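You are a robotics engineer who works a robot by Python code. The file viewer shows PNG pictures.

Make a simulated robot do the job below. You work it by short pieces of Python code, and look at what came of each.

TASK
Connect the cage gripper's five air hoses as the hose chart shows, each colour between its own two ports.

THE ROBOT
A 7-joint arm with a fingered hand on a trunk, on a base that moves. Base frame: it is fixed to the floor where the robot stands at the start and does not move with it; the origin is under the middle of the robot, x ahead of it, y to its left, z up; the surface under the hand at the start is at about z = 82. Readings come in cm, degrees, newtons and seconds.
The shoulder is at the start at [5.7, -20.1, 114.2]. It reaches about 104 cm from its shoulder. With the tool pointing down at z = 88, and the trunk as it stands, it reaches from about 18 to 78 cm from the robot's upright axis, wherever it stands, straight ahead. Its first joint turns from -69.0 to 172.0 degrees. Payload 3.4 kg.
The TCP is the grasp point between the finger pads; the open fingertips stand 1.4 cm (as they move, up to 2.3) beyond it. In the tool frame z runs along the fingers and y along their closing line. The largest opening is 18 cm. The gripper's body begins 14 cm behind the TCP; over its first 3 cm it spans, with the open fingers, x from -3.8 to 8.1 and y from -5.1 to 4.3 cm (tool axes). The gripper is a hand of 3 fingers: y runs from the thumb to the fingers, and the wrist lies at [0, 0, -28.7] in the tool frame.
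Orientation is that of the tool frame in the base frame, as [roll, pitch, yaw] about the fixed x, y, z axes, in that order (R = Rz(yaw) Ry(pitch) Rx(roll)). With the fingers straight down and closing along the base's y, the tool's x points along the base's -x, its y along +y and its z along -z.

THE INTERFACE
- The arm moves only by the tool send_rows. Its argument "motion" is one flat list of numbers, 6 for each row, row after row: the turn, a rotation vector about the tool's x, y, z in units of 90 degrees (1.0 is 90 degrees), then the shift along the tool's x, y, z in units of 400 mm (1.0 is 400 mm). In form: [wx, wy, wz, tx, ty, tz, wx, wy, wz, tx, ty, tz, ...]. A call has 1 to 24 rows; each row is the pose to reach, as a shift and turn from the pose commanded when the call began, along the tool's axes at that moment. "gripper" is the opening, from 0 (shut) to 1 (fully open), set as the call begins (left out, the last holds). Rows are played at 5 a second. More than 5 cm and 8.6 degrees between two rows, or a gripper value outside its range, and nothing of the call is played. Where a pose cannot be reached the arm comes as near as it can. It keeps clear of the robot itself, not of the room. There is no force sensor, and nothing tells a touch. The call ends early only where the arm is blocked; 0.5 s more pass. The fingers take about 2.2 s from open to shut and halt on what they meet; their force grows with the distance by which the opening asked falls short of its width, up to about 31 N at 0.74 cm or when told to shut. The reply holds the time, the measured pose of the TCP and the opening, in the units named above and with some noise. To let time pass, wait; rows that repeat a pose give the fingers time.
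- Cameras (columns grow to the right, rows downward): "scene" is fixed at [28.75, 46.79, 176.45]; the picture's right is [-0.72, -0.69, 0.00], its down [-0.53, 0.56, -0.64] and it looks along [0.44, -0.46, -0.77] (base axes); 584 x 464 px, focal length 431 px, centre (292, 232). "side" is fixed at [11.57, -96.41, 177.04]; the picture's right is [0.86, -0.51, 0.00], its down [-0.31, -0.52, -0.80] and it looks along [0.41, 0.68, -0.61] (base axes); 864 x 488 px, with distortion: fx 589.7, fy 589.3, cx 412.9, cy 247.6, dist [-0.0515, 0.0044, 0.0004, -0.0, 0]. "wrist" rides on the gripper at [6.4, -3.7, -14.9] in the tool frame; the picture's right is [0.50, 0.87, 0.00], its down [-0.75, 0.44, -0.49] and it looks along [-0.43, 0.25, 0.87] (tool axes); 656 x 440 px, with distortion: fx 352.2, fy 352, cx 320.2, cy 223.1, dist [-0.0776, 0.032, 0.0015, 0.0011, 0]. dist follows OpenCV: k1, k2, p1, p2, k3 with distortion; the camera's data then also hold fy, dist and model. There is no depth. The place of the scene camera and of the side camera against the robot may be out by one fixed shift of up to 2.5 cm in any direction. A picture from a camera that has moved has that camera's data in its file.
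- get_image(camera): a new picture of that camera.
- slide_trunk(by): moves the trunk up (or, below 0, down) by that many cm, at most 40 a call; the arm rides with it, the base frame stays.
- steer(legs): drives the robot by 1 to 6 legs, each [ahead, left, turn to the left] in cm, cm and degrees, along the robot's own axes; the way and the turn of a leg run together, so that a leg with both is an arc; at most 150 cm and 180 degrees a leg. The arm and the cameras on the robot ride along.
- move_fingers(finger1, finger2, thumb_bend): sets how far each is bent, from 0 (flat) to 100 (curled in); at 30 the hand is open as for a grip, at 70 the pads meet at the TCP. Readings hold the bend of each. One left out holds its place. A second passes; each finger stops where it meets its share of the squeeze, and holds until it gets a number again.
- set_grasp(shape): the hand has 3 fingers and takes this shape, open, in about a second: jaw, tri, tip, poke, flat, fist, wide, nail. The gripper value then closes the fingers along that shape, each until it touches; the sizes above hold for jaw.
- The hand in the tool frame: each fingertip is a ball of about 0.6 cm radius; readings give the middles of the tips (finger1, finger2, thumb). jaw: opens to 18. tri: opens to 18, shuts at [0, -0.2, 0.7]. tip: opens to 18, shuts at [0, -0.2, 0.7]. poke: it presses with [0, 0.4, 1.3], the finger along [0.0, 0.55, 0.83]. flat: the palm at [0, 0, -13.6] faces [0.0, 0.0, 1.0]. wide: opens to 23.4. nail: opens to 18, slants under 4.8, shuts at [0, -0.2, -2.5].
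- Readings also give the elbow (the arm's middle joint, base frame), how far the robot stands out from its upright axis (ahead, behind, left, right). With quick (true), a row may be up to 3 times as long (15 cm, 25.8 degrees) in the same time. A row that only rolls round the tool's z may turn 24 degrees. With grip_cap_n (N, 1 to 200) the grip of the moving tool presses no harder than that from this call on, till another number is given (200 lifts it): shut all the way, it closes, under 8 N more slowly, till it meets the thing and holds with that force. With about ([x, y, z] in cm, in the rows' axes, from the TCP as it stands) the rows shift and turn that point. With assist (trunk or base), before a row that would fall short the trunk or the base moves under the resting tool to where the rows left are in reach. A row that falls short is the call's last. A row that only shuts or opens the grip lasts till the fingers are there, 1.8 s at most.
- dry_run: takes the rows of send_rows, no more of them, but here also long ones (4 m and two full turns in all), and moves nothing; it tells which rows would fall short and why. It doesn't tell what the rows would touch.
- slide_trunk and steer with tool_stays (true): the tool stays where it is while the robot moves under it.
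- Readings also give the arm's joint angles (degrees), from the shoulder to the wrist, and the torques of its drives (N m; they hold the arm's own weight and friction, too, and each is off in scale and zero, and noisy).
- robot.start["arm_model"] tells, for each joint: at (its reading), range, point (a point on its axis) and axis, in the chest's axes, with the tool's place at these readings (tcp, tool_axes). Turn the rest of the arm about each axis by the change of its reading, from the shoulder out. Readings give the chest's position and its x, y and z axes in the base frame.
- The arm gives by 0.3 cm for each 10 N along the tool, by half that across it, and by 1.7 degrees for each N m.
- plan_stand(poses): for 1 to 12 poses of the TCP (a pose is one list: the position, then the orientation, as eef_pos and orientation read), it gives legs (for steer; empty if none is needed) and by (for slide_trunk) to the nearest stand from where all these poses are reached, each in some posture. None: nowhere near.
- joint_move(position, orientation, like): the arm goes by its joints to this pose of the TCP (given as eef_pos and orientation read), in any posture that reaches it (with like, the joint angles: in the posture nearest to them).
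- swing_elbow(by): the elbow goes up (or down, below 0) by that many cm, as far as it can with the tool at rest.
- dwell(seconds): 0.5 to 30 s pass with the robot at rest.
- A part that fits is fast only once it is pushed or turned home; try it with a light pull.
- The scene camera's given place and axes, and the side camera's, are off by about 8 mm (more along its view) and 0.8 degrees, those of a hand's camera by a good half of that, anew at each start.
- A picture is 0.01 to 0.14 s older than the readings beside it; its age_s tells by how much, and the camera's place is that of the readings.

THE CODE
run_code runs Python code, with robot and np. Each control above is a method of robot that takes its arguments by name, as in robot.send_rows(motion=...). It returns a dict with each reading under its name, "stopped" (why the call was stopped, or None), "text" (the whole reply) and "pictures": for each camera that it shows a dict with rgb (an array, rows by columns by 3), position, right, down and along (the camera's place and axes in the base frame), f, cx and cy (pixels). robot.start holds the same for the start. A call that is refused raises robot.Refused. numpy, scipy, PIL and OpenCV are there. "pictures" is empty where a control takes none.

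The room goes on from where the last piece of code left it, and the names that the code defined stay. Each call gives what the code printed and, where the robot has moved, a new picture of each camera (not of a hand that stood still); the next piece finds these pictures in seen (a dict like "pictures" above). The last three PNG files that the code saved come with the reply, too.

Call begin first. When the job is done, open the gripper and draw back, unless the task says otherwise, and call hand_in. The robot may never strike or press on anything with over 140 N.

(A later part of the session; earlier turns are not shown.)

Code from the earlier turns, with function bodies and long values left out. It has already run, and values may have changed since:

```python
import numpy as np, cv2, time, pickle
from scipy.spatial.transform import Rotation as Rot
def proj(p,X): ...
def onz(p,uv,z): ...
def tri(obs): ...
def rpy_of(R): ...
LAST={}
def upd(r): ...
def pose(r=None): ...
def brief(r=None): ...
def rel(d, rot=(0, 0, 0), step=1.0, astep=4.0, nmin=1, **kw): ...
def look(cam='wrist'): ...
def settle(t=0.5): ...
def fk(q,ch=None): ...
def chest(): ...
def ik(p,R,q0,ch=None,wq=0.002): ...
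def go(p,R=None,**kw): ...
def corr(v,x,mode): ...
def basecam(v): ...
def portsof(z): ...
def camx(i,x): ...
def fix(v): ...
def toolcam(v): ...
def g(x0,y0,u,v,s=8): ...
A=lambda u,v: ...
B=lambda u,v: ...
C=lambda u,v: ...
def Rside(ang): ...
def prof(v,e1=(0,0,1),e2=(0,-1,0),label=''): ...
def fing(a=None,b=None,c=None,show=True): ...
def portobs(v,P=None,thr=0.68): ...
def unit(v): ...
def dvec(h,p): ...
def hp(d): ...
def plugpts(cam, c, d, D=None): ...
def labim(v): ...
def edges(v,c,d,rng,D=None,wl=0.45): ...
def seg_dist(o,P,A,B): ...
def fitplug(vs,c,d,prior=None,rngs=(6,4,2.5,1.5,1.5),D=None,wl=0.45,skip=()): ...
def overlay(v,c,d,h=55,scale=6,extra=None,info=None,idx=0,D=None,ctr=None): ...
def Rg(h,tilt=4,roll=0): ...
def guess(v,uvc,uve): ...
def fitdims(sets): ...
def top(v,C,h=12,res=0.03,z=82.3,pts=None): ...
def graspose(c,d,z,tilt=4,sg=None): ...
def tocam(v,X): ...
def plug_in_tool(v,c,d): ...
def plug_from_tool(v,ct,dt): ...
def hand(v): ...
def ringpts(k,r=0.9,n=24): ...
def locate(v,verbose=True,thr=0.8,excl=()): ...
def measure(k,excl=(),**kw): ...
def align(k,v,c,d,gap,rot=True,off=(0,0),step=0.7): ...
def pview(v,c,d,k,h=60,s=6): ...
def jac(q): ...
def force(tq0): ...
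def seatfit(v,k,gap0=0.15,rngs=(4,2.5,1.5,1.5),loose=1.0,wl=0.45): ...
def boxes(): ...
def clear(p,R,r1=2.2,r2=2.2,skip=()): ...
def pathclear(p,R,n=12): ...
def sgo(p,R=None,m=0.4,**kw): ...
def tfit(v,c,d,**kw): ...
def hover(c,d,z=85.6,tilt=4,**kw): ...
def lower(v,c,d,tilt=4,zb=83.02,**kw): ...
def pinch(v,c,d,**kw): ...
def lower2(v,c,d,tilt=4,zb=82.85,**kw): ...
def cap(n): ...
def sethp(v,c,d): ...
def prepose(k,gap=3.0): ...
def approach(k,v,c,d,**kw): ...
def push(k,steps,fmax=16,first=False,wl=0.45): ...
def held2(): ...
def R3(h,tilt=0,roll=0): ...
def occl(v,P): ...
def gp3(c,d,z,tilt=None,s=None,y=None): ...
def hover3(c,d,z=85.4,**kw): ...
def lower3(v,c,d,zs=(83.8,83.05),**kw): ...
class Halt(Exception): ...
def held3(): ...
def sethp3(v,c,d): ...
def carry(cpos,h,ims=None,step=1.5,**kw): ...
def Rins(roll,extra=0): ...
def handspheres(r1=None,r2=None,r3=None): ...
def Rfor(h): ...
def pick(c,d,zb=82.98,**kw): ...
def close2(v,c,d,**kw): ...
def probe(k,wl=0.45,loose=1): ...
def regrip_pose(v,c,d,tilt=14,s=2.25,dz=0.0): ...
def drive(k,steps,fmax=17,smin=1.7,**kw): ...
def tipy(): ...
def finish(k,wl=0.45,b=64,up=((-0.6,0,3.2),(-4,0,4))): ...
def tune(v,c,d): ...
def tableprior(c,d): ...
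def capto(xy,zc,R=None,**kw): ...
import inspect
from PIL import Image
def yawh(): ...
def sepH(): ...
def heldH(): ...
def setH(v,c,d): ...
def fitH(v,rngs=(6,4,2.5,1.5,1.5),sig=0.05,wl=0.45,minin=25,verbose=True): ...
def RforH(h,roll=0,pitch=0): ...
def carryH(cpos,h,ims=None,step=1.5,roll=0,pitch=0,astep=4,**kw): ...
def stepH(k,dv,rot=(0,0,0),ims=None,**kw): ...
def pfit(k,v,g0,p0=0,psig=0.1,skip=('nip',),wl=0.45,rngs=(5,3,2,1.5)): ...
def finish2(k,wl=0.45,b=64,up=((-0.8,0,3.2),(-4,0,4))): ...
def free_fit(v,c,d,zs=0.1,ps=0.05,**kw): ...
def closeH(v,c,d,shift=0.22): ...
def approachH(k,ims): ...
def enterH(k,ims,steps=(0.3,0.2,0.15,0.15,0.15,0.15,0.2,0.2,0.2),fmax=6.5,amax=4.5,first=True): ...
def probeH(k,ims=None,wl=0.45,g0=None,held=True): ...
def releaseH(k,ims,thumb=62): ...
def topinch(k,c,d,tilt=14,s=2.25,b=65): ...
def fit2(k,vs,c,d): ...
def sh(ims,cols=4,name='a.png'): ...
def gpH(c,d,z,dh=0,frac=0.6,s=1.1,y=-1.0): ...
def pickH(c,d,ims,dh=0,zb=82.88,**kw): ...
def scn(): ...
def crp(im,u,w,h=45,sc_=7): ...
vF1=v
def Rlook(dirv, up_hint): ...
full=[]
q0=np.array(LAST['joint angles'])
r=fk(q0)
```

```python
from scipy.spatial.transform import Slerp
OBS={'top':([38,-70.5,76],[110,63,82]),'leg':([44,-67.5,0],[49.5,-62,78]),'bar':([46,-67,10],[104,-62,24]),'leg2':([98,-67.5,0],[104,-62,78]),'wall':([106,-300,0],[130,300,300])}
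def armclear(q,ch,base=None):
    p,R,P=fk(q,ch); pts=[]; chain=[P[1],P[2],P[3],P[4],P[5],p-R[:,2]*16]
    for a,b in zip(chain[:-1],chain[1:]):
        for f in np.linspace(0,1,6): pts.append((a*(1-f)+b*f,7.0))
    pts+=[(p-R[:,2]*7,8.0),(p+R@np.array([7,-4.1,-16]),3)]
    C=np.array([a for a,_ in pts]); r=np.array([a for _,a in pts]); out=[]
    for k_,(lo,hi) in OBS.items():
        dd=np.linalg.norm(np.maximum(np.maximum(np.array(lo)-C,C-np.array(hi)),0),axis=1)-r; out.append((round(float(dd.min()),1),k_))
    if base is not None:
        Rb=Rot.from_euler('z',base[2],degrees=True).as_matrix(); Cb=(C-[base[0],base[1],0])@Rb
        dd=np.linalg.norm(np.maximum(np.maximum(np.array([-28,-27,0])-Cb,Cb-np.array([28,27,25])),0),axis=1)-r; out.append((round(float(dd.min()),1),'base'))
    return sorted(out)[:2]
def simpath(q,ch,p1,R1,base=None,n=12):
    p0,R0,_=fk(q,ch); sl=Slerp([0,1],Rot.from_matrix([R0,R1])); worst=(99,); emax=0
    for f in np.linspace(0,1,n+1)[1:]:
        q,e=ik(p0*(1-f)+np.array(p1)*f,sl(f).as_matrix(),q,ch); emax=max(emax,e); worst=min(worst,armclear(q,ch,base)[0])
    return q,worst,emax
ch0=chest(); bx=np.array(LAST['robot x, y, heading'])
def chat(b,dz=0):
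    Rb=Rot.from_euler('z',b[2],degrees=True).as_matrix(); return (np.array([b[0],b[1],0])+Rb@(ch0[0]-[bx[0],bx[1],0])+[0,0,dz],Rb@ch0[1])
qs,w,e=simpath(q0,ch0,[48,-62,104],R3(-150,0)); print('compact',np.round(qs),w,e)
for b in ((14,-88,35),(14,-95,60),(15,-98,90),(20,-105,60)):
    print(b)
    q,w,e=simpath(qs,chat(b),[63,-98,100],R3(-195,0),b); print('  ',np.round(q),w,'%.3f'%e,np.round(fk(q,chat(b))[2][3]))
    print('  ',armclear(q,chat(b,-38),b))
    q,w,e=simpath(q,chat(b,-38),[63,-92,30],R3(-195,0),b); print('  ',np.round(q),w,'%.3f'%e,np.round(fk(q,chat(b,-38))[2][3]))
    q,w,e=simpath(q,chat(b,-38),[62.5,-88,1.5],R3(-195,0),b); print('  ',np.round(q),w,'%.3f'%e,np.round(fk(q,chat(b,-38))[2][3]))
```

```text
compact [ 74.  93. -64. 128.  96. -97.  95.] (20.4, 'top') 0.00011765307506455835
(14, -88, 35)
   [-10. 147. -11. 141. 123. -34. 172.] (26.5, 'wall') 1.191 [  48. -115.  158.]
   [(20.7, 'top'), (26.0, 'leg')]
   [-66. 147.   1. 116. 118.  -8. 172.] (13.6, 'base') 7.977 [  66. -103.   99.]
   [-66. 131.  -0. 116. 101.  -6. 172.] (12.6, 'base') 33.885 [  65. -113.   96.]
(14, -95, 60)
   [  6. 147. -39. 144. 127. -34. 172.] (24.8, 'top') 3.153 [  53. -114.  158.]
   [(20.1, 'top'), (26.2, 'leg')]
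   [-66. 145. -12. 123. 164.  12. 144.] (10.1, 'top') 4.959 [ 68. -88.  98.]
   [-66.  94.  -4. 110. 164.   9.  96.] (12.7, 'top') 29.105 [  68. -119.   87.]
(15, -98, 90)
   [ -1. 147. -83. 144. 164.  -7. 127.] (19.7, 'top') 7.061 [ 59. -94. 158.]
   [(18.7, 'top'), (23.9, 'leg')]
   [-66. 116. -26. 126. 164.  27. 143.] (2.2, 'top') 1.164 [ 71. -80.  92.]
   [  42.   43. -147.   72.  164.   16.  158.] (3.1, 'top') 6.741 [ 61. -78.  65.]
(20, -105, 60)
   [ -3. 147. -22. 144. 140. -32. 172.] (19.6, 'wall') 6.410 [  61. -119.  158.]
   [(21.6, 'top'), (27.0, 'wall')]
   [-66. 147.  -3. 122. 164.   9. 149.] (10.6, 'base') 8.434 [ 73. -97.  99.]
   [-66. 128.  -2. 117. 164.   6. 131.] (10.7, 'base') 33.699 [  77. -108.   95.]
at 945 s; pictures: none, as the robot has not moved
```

```python
rng=np.random.default_rng(0); LIM=np.array(robot.start['arm_model']['range'])
for b in ((14,-80,20),(14,-88,35),(14,-95,60),(15,-98,90)):
    print(b); ch=chat(b,-37); sols=[]
    for h in (165,):
        for i in range(40):
            q,e=ik(np.array([62.5,-88,1.5]),R3(h,0),rng.uniform(LIM[:,0],LIM[:,1])*0.7,ch)
            if e<0.02: sols.append((round(float(np.minimum(q-LIM[:,0],LIM[:,1]-q)[:6].min())),np.round(q).tolist(),armclear(q,ch,b),np.round(fk(q,ch)[2][3]).tolist()))
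    for s_ in sorted(sols,key=lambda t:-t[0])[:6]: print('  ',s_)
```

```text
(14, -80, 20)
   (45, [25.0, 22.0, -73.0, 50.0, 43.0, -45.0, 163.0], [(6.8, 'base'), (13.1, 'bar')], [43.0, -103.0, 57.0])
   (42, [21.0, 19.0, -60.0, 48.0, 36.0, -49.0, 157.0], [(6.7, 'base'), (13.1, 'bar')], [40.0, -103.0, 56.0])
   (33, [16.0, 10.0, -33.0, 44.0, 20.0, -53.0, 144.0], [(5.8, 'base'), (13.1, 'bar')], [37.0, -99.0, 54.0])
   (26, [30.0, 21.0, -67.0, 28.0, -119.0, 40.0, -46.0], [(6.8, 'base'), (13.1, 'bar')], [45.0, -102.0, 58.0])
   (26, [34.0, 21.0, -81.0, 28.0, -107.0, 37.0, -44.0], [(6.8, 'base'), (13.1, 'bar')], [47.0, -102.0, 59.0])
   (25, [41.0, 20.0, -114.0, 27.0, -77.0, 30.0, -44.0], [(6.8, 'base'), (13.1, 'bar')], [49.0, -100.0, 61.0])
(14, -88, 35)
   (47, [17.0, 24.0, -58.0, 55.0, 35.0, -49.0, 172.0], [(3.8, 'base'), (13.1, 'bar')], [45.0, -108.0, 56.0])
   (47, [17.0, 24.0, -58.0, 55.0, 35.0, -49.0, 172.0], [(3.8, 'base'), (13.1, 'bar')], [45.0, -108.0, 56.0])
   (47, [17.0, 24.0, -58.0, 55.0, 35.0, -49.0, 172.0], [(3.8, 'base'), (13.1, 'bar')], [45.0, -108.0, 56.0])
   (47, [17.0, 24.0, -58.0, 55.0, 35.0, -49.0, 172.0], [(3.8, 'base'), (13.1, 'bar')], [45.0, -108.0, 56.0])
   (40, [11.0, 17.0, -37.0, 53.0, 25.0, -53.0, 161.0], [(3.8, 'base'), (13.1, 'bar')], [41.0, -106.0, 54.0])
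   (34, [10.0, 11.0, -24.0, 51.0, 16.0, -55.0, 153.0], [(3.8, 'base'), (13.1, 'bar')], [39.0, -103.0, 53.0])
(14, -95, 60)
   (64, [18.0, 43.0, -82.0, 66.0, 43.0, -33.0, -149.0], [(3.7, 'base'), (13.1, 'bar')], [59.0, -107.0, 61.0])
   (61, [20.0, 44.0, -86.0, 67.0, 44.0, -32.0, -147.0], [(3.7, 'base'), (13.1, 'bar')], [59.0, -107.0, 62.0])
   (50, [25.0, 44.0, -97.0, 67.0, 44.0, -28.0, -141.0], [(3.7, 'base'), (13.1, 'bar')], [60.0, -105.0, 63.0])
   (44, [17.0, 41.0, -67.0, 46.0, -112.0, 33.0, -10.0], [(3.7, 'base'), (13.1, 'bar')], [58.0, -106.0, 61.0])
   (44, [31.0, 42.0, -100.0, 46.0, -91.0, 22.0, -6.0], [(3.7, 'base'), (13.1, 'bar')], [61.0, -102.0, 63.0])
   (44, [25.0, 42.0, -85.0, 46.0, -101.0, 27.0, -7.0], [(3.7, 'base'), (13.1, 'bar')], [60.0, -104.0, 62.0])
(15, -98, 90)
   (63, [-3.0, 55.0, -81.0, 68.0, 13.0, -14.0, -92.0], [(12.5, 'base'), (13.1, 'bar')], [65.0, -97.0, 65.0])
   (59, [-7.0, 54.0, -73.0, 69.0, 18.0, -16.0, -102.0], [(12.5, 'base'), (13.1, 'bar')], [65.0, -98.0, 65.0])
   (58, [-8.0, 54.0, -72.0, 70.0, 19.0, -16.0, -104.0], [(12.5, 'base'), (13.1, 'bar')], [65.0, -98.0, 65.0])
   (57, [-9.0, 54.0, -70.0, 70.0, 21.0, -17.0, -106.0], [(12.5, 'base'), (13.1, 'bar')], [65.0, -99.0, 65.0])
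   (55, [-11.0, 53.0, -67.0, 70.0, 22.0, -18.0, -110.0], [(12.5, 'base'), (13.1, 'bar')], [65.0, -99.0, 65.0])
   (52, [-6.0, 53.0, -62.0, 54.0, -98.0, 15.0, 6.0], [(12.5, 'base'), (13.1, 'bar')], [65.0, -97.0, 65.0])
at 945 s; pictures: none, as the robot has not moved
```

```python
print(sgo([50,-57,104],R3(-90,0),step=2.5,astep=8)); print(LAST['joint angles'],LAST['stands out'])
upd(robot.steer(legs=[[0,-67,0]])); brief(); print(LAST['robot x, y, heading'])
upd(robot.steer(legs=[[0,0,22]])); brief(); print(LAST['robot x, y, heading'])
```

```text
True
[70.7, 86.9, -58.4, 130.5, 96.0, -99.1, 43.9] [45.2, 28.4, 27.0, 66.5]
t 953.3 pos [49.63, -123.93, 103.9] rpy [179.7, -0.1, 89.4] w 9.37 stop None q [70.7, 87.1, -58.4, 130.5, 96.0, -99.0, 43.9]
[9.89, -81.53, -0.0]
t 954.9 pos [62.59, -105.78, 103.94] rpy [179.8, -0.1, 111.7] w 9.37 stop None q [70.6, 87.2, -58.4, 130.6, 96.0, -98.9, 43.8]
[10.12, -81.73, 21.9]
at 955 s; pictures: scene, wrist, side
```

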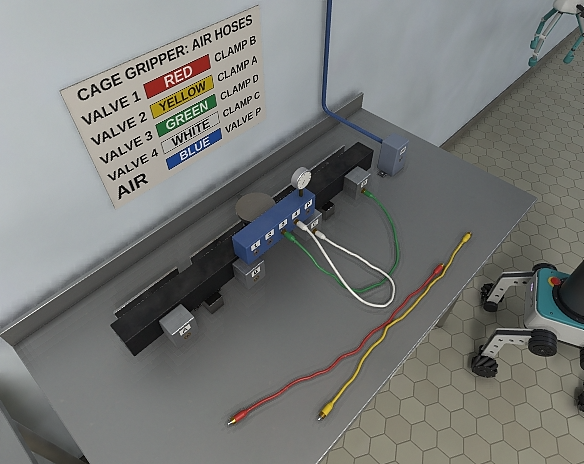

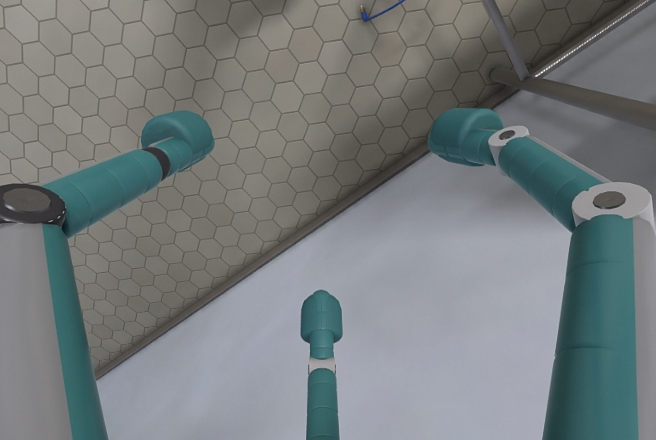

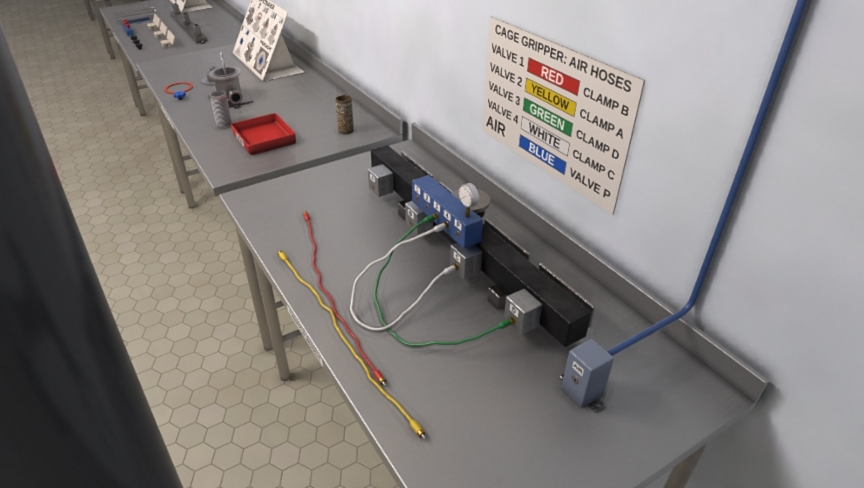

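```python
def base(): return np.array(LAST['robot x, y, heading'])
def fgo(p,R=None,m=2.5,**kw):
    R=pose()[1] if R is None else R
    q,w,e=simpath(np.array(LAST['joint angles']),chest(),p,R,base()); print('sim',np.round(q),w,'%.3f'%e)
    if w[0]<m: print('TOO CLOSE'); return False
    ok=go(p,R,**kw); print('   at',np.round(pose()[0],1),LAST['joint angles'],LAST['elbow'],armclear(np.array(LAST['joint angles']),chest(),base())); return ok
ok=fgo([63,-103,90],R3(0,0),step=2.5,astep=8)
if ok:
    upd(robot.slide_trunk(by=-20)); brief(); print(LAST['trunk travel left (down, up)'],armclear(np.array(LAST['joint angles']),chest(),base()))
    upd(robot.slide_trunk(by=-17)); brief(); print(LAST['trunk travel left (down, up)'],armclear(np.array(LAST['joint angles']),chest(),base()),chest())
    fgo([62,-100,40],R3(30,0),step=2.0,astep=6); settle(); v=fix(look()); vF2=v
    Image.fromarray(v['rgb']).resize((1312,880)).save('w.png')
```

```text
sim [ 59.  83. -70. 128.  79. -83. -22.] (27.8, 'top') 0.000
   at [  63.  -102.9   90.1] [56.6, 82.3, -67.4, 129.1, 79.0, -83.9, -21.5] [40.75, -131.4, 123.52] [(27.8, 'top'), (34.4, 'leg')]
t 960.9 pos [63.09, -102.95, 70.1] rpy [180.0, -0.1, 179.8] w 9.37 stop None q [41.0, 91.5, -44.7, 138.2, 78.3, -78.4, -19.3]
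[-17.8, 36.5] [(24.3, 'top'), (29.7, 'leg')]
t 963.7 pos [60.5, -103.9, 47.46] rpy [-175.5, -11.1, 179.4] w 9.37 stop None q [34.3, 103.6, -37.3, 144.4, 78.4, -65.9, -17.0]
[-0.8, 53.5] [(17.4, 'top'), (23.0, 'leg')] (array([ 25.29, -75.83,  90.11]), array([[ 0.778, -0.373,  0.506],
       [ 0.316,  0.928,  0.198],
       [-0.543,  0.006,  0.84 ]]))
sim [ 80.  92. -96. 142.  48. -61. -37.] (17.4, 'top') 0.290
   at [  62.1 -100.    39.8] [66.0, 92.2, -82.1, 143.2, 47.8, -61.7, -36.0] [49.61, -128.77, 87.98] [(17.3, 'top'), (19.5, 'base')]
at 967 s; pictures: scene, wrist, side, w.png
```

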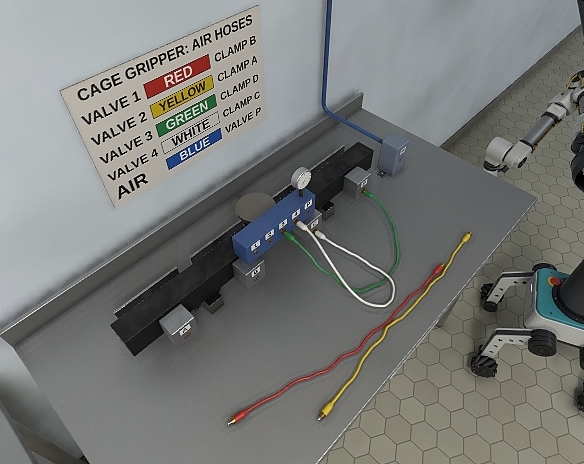

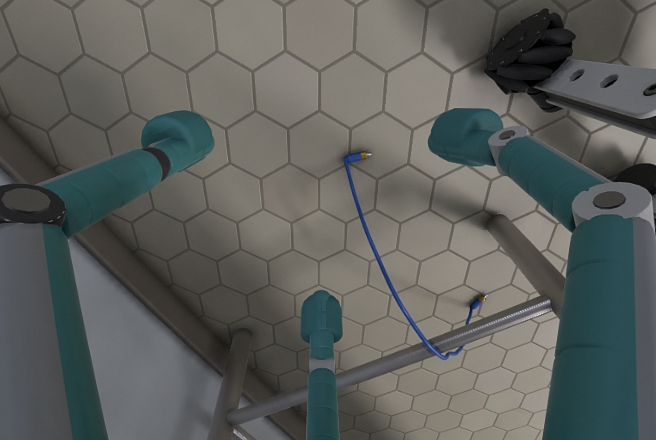

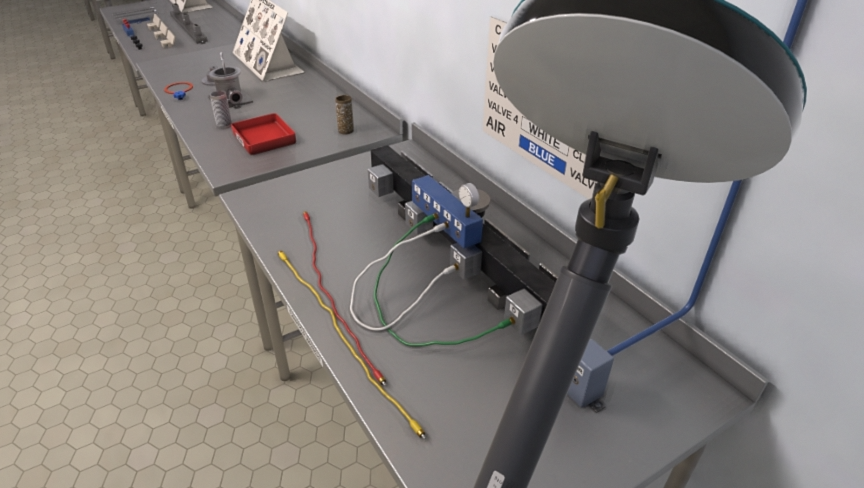

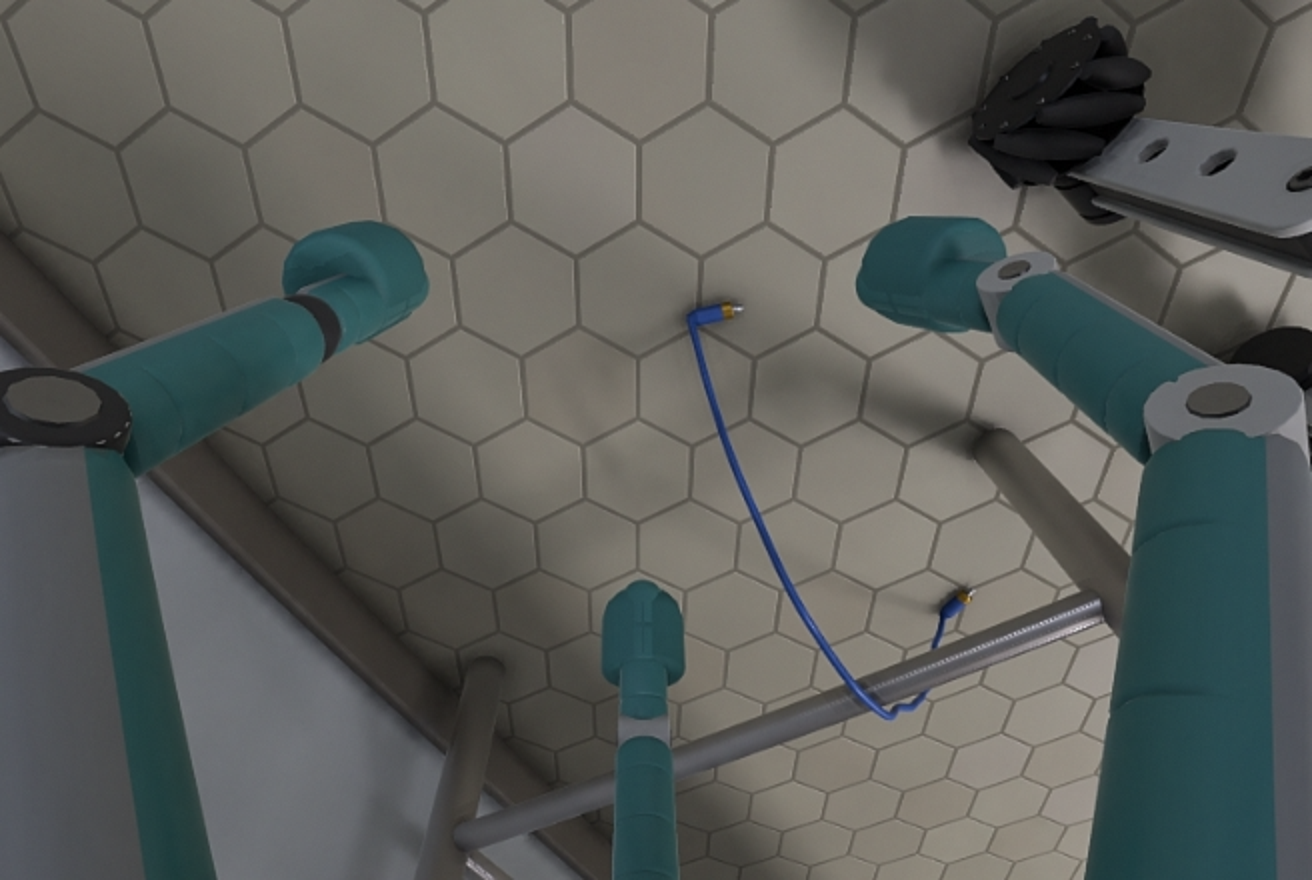

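```python
print('collar',onz(v,(366.5,155),0.68),'rear',onz(v,(346,159.5),0.68))
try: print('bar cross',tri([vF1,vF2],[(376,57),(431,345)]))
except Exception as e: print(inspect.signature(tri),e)
for hs in ((30,90,130,165),(30,-60,-130,-195)):
    q=np.array(LAST['joint angles']); ch=chest()
    q,w,e=simpath(q,ch,[62.5,-92,20],R3(30,0),base()); 
    for h in hs: q,w,e=simpath(q,ch,[62.5,-90,15],R3(h,0),base())
    print(np.round(q),w,'%.3f'%e)
    q,w,e=simpath(q,ch,[62.5,-88,1.5],R3(hs[-1],0),base()); print('  floor',np.round(q),w,'%.3f'%e,np.round(fk(q,ch)[2][3]))
```

```text
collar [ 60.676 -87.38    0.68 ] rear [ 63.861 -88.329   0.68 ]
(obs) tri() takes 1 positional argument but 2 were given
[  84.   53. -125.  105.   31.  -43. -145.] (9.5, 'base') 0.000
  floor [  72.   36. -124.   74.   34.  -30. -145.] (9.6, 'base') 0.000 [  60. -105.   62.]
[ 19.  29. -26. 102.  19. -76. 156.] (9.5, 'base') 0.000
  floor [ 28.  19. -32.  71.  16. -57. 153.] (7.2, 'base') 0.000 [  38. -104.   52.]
at 967 s; pictures: none, as the robot has not moved
```

```python
fing(69,69,60)
ok=fgo([64,-93,22],R3(60,0),step=2.0,astep=6) and fgo([64.5,-91,17],R3(120,0),step=2.0,astep=6) and fgo([65,-89.5,12],R3(163,0),step=2.0,astep=6)
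settle(); v=fix(look()); vF3=v
Image.fromarray(v['rgb']).resize((1312,880)).save('w.png'); print(LAST['text'])
```

```text
(69, 69, 60) [[0.84, 0.49, 0.69], [-0.78, 0.44, 0.75], [0.03, -2.87, 0.66]] [69.0, 69.0, 60.0] None
sim [ 62.  65. -90. 116.  36. -56. -60.] (10.6, 'base') 0.000
   at [ 64.  -93.   22.1] [62.7, 65.3, -90.1, 116.1, 36.6, -56.8, -60.0] [54.99, -121.19, 72.75] [(10.6, 'base'), (17.4, 'top')]
sim [  71.   58. -103.  106.   36.  -50. -115.] (10.6, 'base') 0.000
   at [ 64.5 -91.2  16.9] [71.4, 58.3, -104.1, 107.0, 34.5, -50.3, -113.7] [58.11, -117.4, 70.65] [(11.0, 'base'), (15.9, 'bar')]
sim [  77.   50. -116.   96.   36.  -42. -152.] (11.1, 'base') 0.000
   at [ 65.  -89.5  12.1] [76.8, 50.3, -114.9, 97.0, 35.4, -43.3, -151.7] [60.68, -112.77, 69.04] [(12.0, 'base'), (14.2, 'bar')]
t: 975.8
eef_pos: [65.07, -89.46, 12.08]
orientation: [179.8, 0.0, -17.0]
grip_width: 1.94
shape: fingers
bend: [69.0, 69.0, 60.0]
fingertips: [[0.82, 0.42, 0.68], [-0.84, 0.52, 0.68], [0.03, -2.87, 0.66]]
joint angles: [76.8, 50.3, -114.9, 96.9, 35.4, -43.3, -151.6]
joint torques: [11.27, 7.55, 4.25, 3.65, -0.68, 0.04, -0.09]
elbow: [60.68, -112.77, 69.04]
trunk travel left (down, up): [-0.8, 53.5]
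robot x, y, heading: [10.1, -81.71, 21.9]
stands out: [58.9, 28.0, 26.5, 56.5]
chest position: [25.4, -75.78, 90.06]
chest axes: [[0.7765, 0.3148, -0.5458], [-0.3729, 0.9279, 0.0047], [0.508, 0.1999, 0.8379]]
at 976 s; pictures: scene, wrist, side, w.png
```

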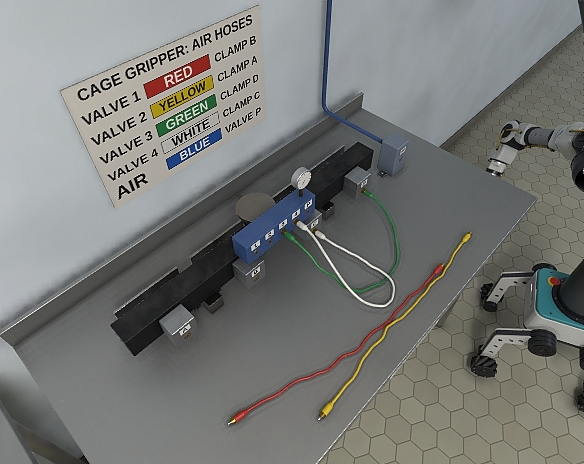

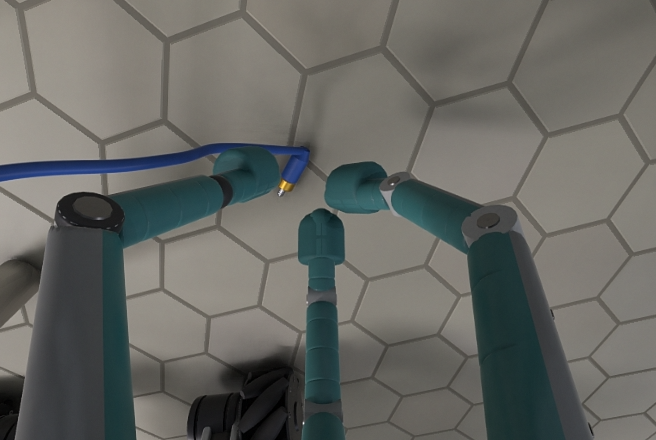

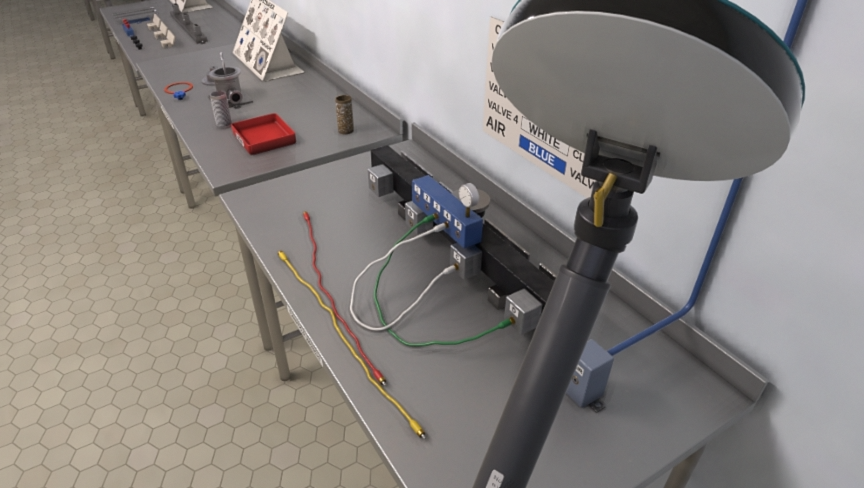

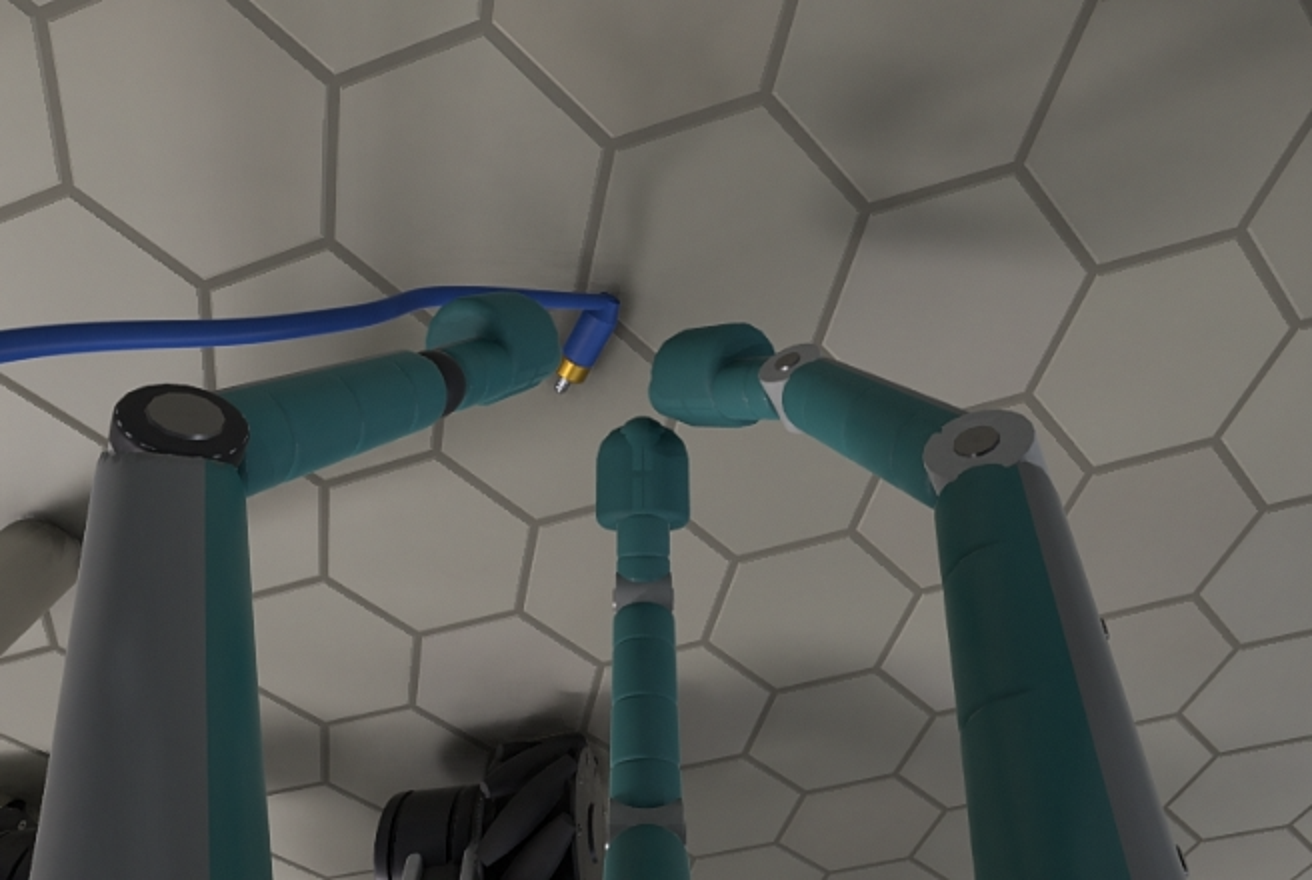

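```python
P1=tri([(vF2,(366.5,155)),(vF3,(284,187))]); P2=tri([(vF2,(346,159.5)),(vF3,(305,149))]); print(P1,P2)
c=np.array(P1[0] if isinstance(P1,tuple) else P1); r_=np.array(P2[0] if isinstance(P2,tuple) else P2); d=unit(c-r_); print(hp(d),np.linalg.norm(c-r_))
c,d,info=fitplug([vF2,vF3],c,d,lambda c,d:np.array([0.]),skip=('nip',),rngs=(3,2,1.5)); print(c,hp(d),info['inl'],info['n'],c-3.6*d)
sh([overlay(vF2,c,d,25,10),overlay(vF3,c,d,35,8)])
# hose: points of the near view against the curve of the far view
far=np.array([(346,160),(349,180),(357,205),(367,235),(380,265),(397,298),(415,325),(431,345)],float)
far=np.concatenate([np.linspace(a,b,30) for a,b in zip(far[:-1],far[1:])])
for uv in [(285,150),(250,148),(215,149),(185,157),(140,164),(80,167),(5,172)]:
    best=min(((np.linalg.norm(far-proj(vF2,onz(vF3,uv,z)),axis=1).min(),z) for z in np.arange(0,20,0.1))); print(uv,np.round(onz(vF3,uv,best[1]),1),round(best[0],1))
```

```text
(array([ 60.727, -87.572,   0.939]), [0.71, 1.41]) (array([ 63.999, -88.504,   0.688]), [1.36, 2.85])
[164.095   4.225] 3.4118441838411395
[ 60.835 -87.634   0.699] [163.584  -5.326] 108 113 [ 64.273 -88.647   1.033]
(285, 150) [ 64.3 -87.2   2.4] 0.1
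(250, 148) [ 64.8 -85.1   5. ] 0.1
(215, 149) [ 65.1 -83.3   7.1] 0.1
(185, 157) [ 65.2 -82.3   9.3] 0.1
(140, 164) [ 65.3 -81.   11.6] 0.4
(80, 167) [ 65.4 -79.1  13.1] 0.3
(5, 172) [ 65.4 -77.3  14.7] 0.4
at 976 s; pictures: a.png
```

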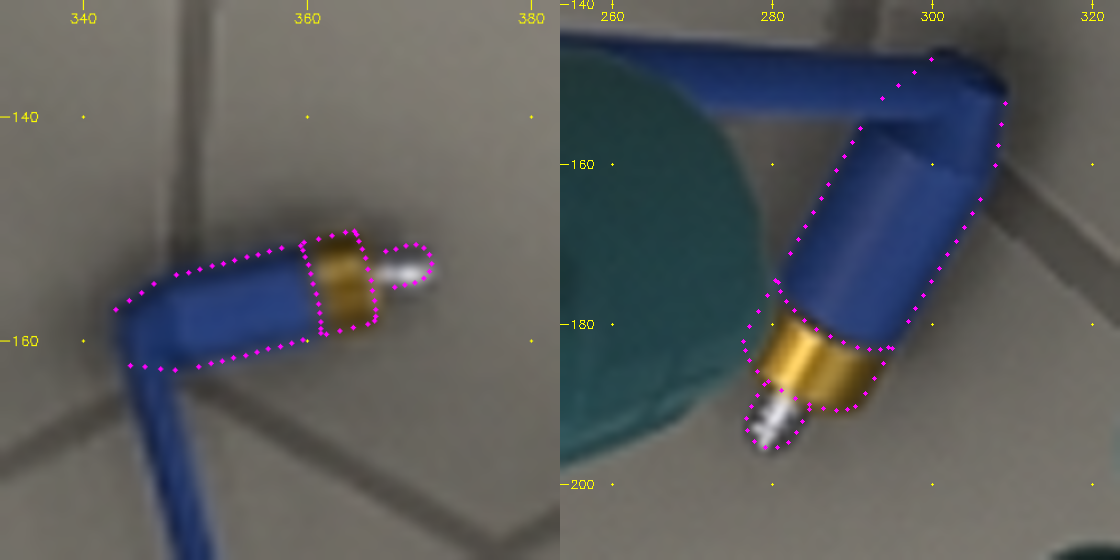

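```python
def ffit(v,c,d,zs=0.25):
    c,d,info=fitplug([v],c,d,lambda c,d:np.array([((c-1.5*d)[2]-0.7)/zs,d[2]/0.03]),skip=('nip',),rngs=(5,3,2,1.5)); print('plug',np.round(c,2),np.round(hp(d),1),info['inl'],info['n'],'tool',[np.round(a,2) for a in plug_in_tool(v,c,d)]); return c,d
S3=1.6; T3=0; Y3=-1.2; ims=[]; d=dvec(163.6,0)
p,R=gp3(c,d,11); fgo(p,R,step=1.5)
p,R=gp3(c,d,4.0); fgo(p,R,step=1.2); settle(); v=fix(look()); c,d=ffit(v,c,d); ims.append(overlay(v,c,d,70,4))
for z in (2.0,1.25):
    p,R=gp3(c,d,z); t,Rh=hand(v); rel(p-t,Rot.from_matrix(R@Rh.T).as_rotvec(degrees=True) if z>1.5 else (0,0,0),step=0.6); settle(); v=fix(look()); c,d=ffit(v,c,d); ims.append(overlay(v,c,d,70,4)); print(hand(v)[0],LAST['joint torques'])
sh(ims)
```

```text
sim [  74.   51. -115.   98.   31.  -43. -148.] (9.4, 'base') 0.000
   at [ 62.  -89.1  11.6] [74.1, 50.5, -114.7, 99.0, 30.5, -44.6, -147.9] [59.89, -113.22, 68.18] [(9.3, 'base'), (14.0, 'bar')]
sim [  69.   43. -115.   83.   32.  -36. -149.] (9.3, 'base') 0.000
   at [ 62.1 -89.2   4.7] [69.4, 42.8, -115.3, 83.8, 30.6, -36.2, -147.9] [58.57, -109.63, 64.29] [(9.3, 'base'), (13.9, 'bar')]
plug [ 60.91 -87.63   0.84] [164.2  -3. ] 53 58 tool [array([-1.62, -1.33,  3.95]), array([-1.  ,  0.01,  0.05])]
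plug [ 60.84 -87.69   0.72] [164.  -2.] 55 57 tool [array([-1.57, -1.21,  1.95]), array([-1.  , -0.01,  0.04])]
[ 62.035 -89.289   2.665] [10.8, 6.86, 2.83, 2.82, -0.58, 0.05, -0.11]
plug [ 60.77 -87.65   0.82] [164.1  -2.6] 55 57 tool [array([-1.65, -1.21,  1.24]), array([-1.  , -0.  ,  0.05])]
[ 62.033 -89.274   2.049] [10.83, 7.16, 2.92, 2.57, -0.55, 0.04, -0.1]
at 982 s; pictures: scene, wrist, side, a.png
```

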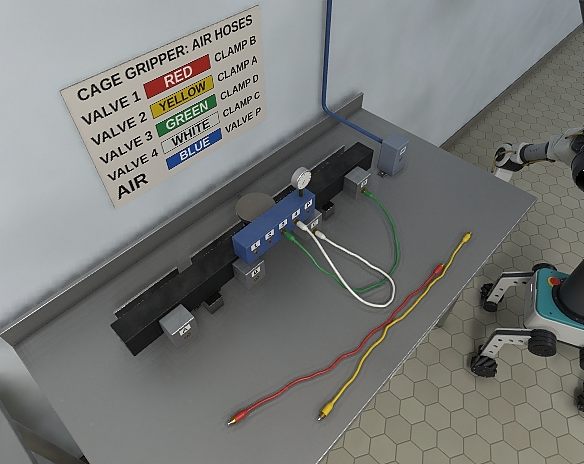

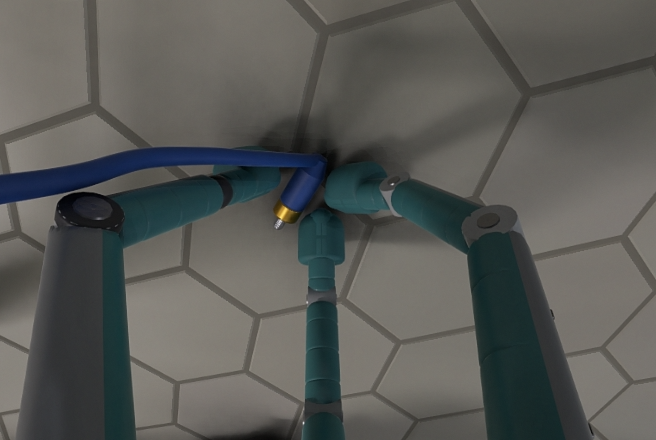

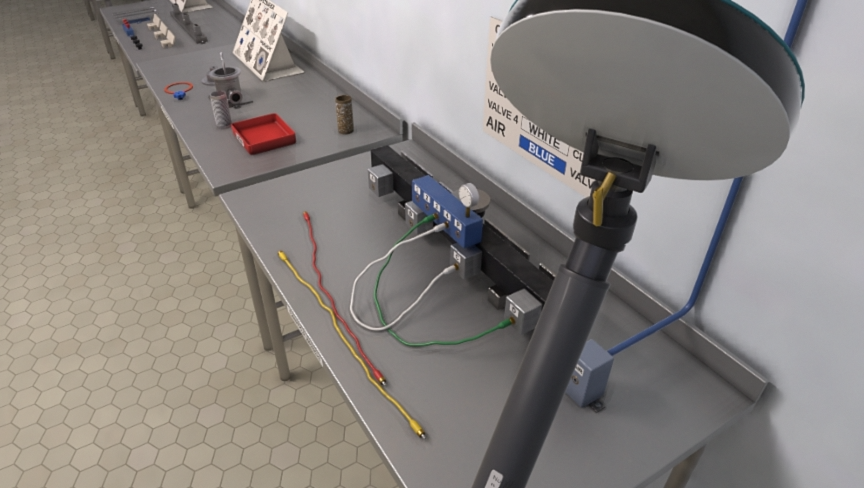

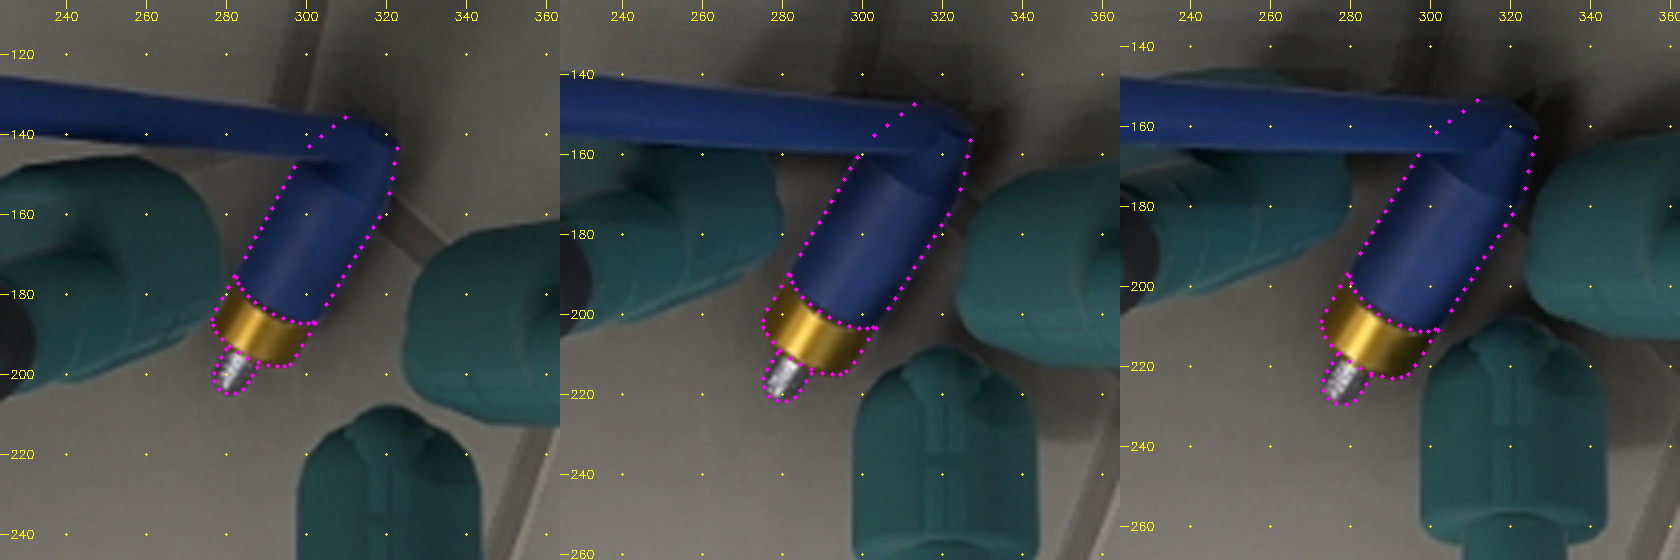

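```python
tq0=np.array(LAST['joint torques']); ims=[]
for i in range(9):
    rel([0,0,-0.1],step=0.1); settle(); F=force(tq0); print(np.round(pose()[0],2),np.round(F,1),LAST['fingertips'][2])
    if F[2]<-1.8: break
rel([0,0,0.06],step=0.1); settle(); v=fix(look()); c,d=ffit(v,c,d); ims.append(overlay(v,c,d,70,4))
t,R=hand(v); rel(R@np.array([0,-0.2,0]),step=0.2); settle()
fing(71,71,70); settle(); print(LAST['fingertips'],'sep %.2f'%sepH(),np.round(force(tq0),1))
v=fix(look()); c,d=ffit(v,c,d); ims.append(overlay(v,c,d,70,4)); setH(v,c,d)
sh(ims)
```

```text
[ 62.19 -89.08   1.85] [ 0.2  0.3 -1.2] [0.03, -2.87, 0.66]
[ 62.14 -89.13   1.92] [-0.3 -0.3  1.4] [0.03, -2.87, 0.66]
[ 62.14 -89.13   1.84] [ 0.3  0.4 -1. ] [0.03, -2.87, 0.66]
[ 62.03 -89.15   1.6 ] [ 0.1 -0.1 -0.3] [0.03, -2.87, 0.66]
[ 62.1  -89.06   1.63] [ 0.3  0.3 -2. ] [0.03, -2.87, 0.66]
plug [ 60.85 -87.67   0.94] [164.2  -2.7] 57 59 tool [array([-1.61, -1.22,  0.65]), array([-1.  , -0.  ,  0.05])]
(71, 71, 70) [[0.42, 0.33, 0.64], [-0.5, 0.27, 0.69], [-0.07, -1.57, 1.0]] [70.0, 70.0, 68.0] None
[[0.42, 0.33, 0.64], [-0.43, 0.35, 0.64], [-0.05, -1.7, 1.02]] sep 2.04 [ 0.2  0.6 -3.3]
plug [ 60.73 -88.01   0.72] [164.9  -1.9] 27 29 tool [array([-1.7 , -0.7 ,  0.98]), array([-1.  ,  0.01,  0.03])]
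  grip in tool [-1.703 -0.697  0.981] [-0.999  0.009  0.034] joint [ 1.894 -0.73   0.857]
at 992 s; pictures: scene, wrist, side, a.png
```

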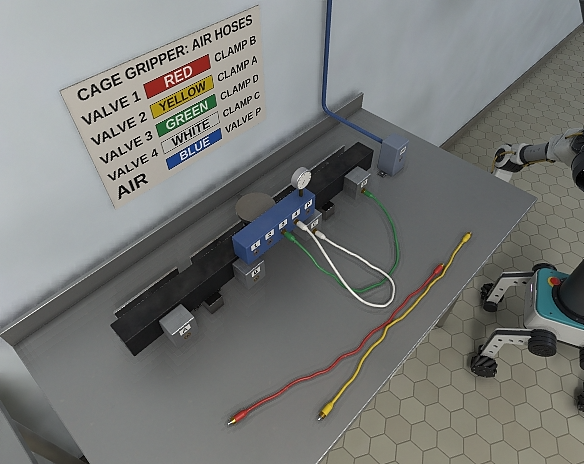

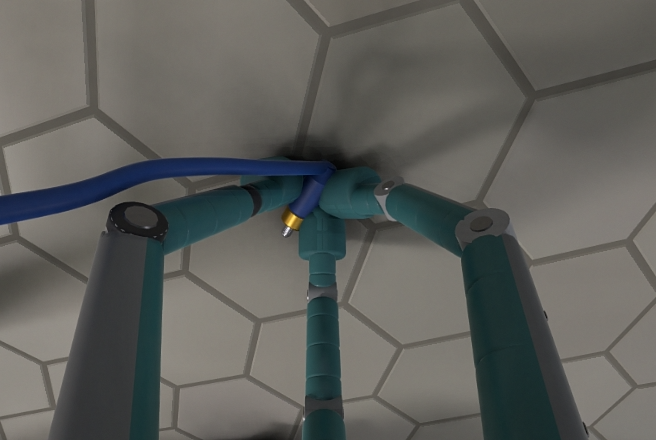

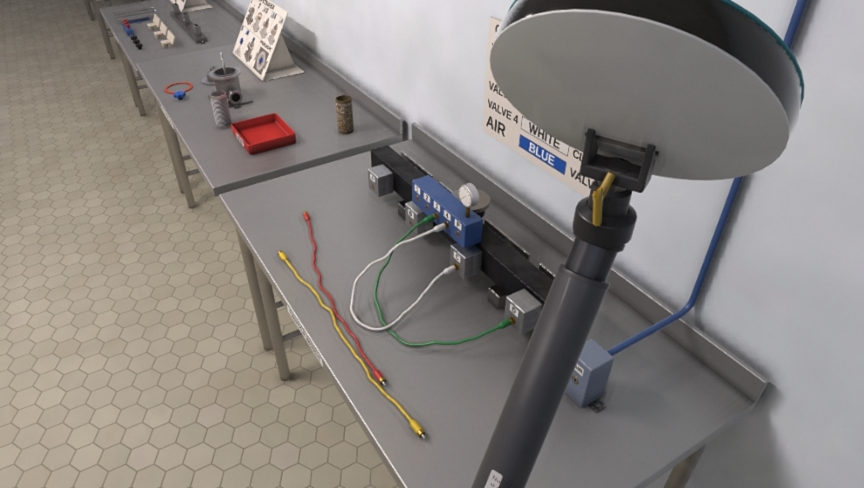

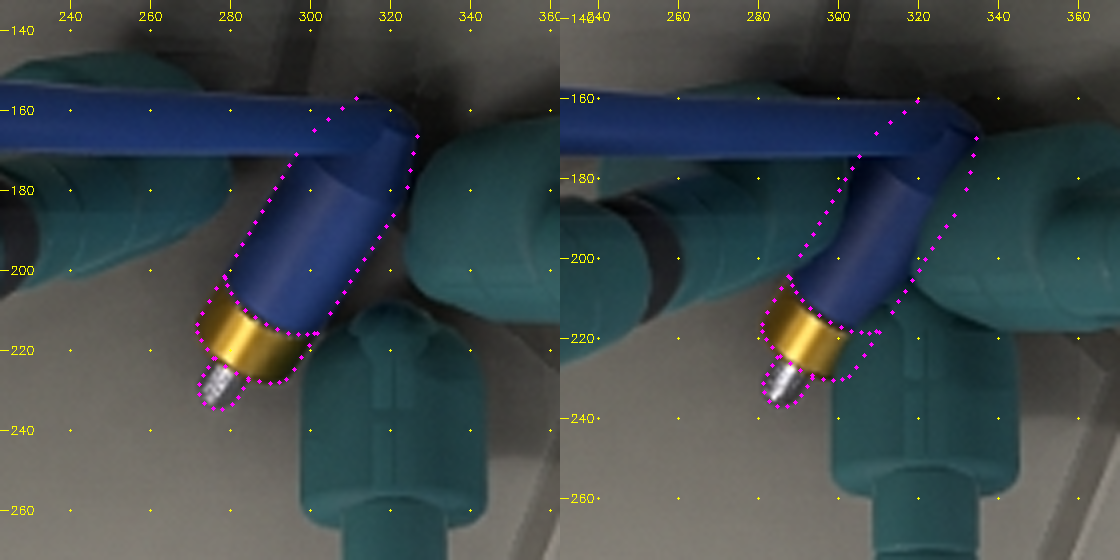

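```python
ims=[]; full=[]
try:
    rel([0,0,1.5],step=0.5); settle(); v=fix(look()); c,d=fitH(v,minin=10); ims.append(overlay(v,c,d,50,3))
    for p in ([62.5,-91,12],[63.5,-97,26],[64,-104,37]):
        if not fgo(p,step=1.5): raise Halt('move')
        v=fix(look()); c,d=fitH(v,minin=10); ims.append(overlay(v,c,d,50,3)); full.append(v['rgb'])
except Halt as e: print('HALT',e)
sh(ims,4,'b.png'); sh(full,2)
```

```text
t 994.0 in hand c [-1.73 -0.39  1.04] jt [ 1.87 -0.34  0.85] yaw/tilt -0.9 3.0 | world [ 60.5  -88.23   2.13] hp [163.5  -3. ] inl 24 26 sep 1.99
sim [  75.   53. -116.   98.   31.  -41. -150.] (9.2, 'base') 0.000
   at [ 62.5 -91.   11.8] [75.1, 52.3, -116.4, 99.0, 30.2, -42.1, -149.2] [59.58, -114.31, 69.34] [(9.1, 'base'), (15.7, 'bar')]
t 996.0 in hand c [-1.76 -0.73  1.15] jt [ 1.82 -0.62  0.85] yaw/tilt -1.8 4.7 | world [ 60.99 -89.92  10.75] hp [162.5  -4.6] inl 23 24 sep 1.97
sim [  86.   73. -117.  122.   37.  -49. -160.] (8.9, 'base') 0.000
   at [ 63.5 -96.9  26. ] [85.7, 73.5, -116.3, 123.1, 36.1, -50.5, -159.4] [56.48, -123.16, 79.98] [(11.1, 'base'), (17.5, 'top')]
t 1001.5 in hand c [-1.76 -0.74  1.16] jt [ 1.83 -0.65  0.86] yaw/tilt -1.4 4.8 | world [ 61.87 -95.89  24.97] hp [162.9  -4.8] inl 23 24 sep 1.97
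sim [   5.   99.  -30.  135.   48.  -46. -170.] (11.6, 'base') 0.461
NOT REACHED [64, -104, 37] would fall short: row 1 (row 1: joint 7 at its end (1 is at the shoulder); short by 3.0 cm and 0.0 degrees; another posture of the arm reaches the last pose; with assist the robot looks for a place from which the rows are in reach)
   at [ 63.5 -96.9  26. ] [85.7, 73.5, -116.3, 123.1, 36.1, -50.5, -159.4] [56.48, -123.16, 79.98] [(11.1, 'base'), (17.5, 'top')]
HALT move
at 1003 s; pictures: scene, wrist, side, b.png, a.png
```

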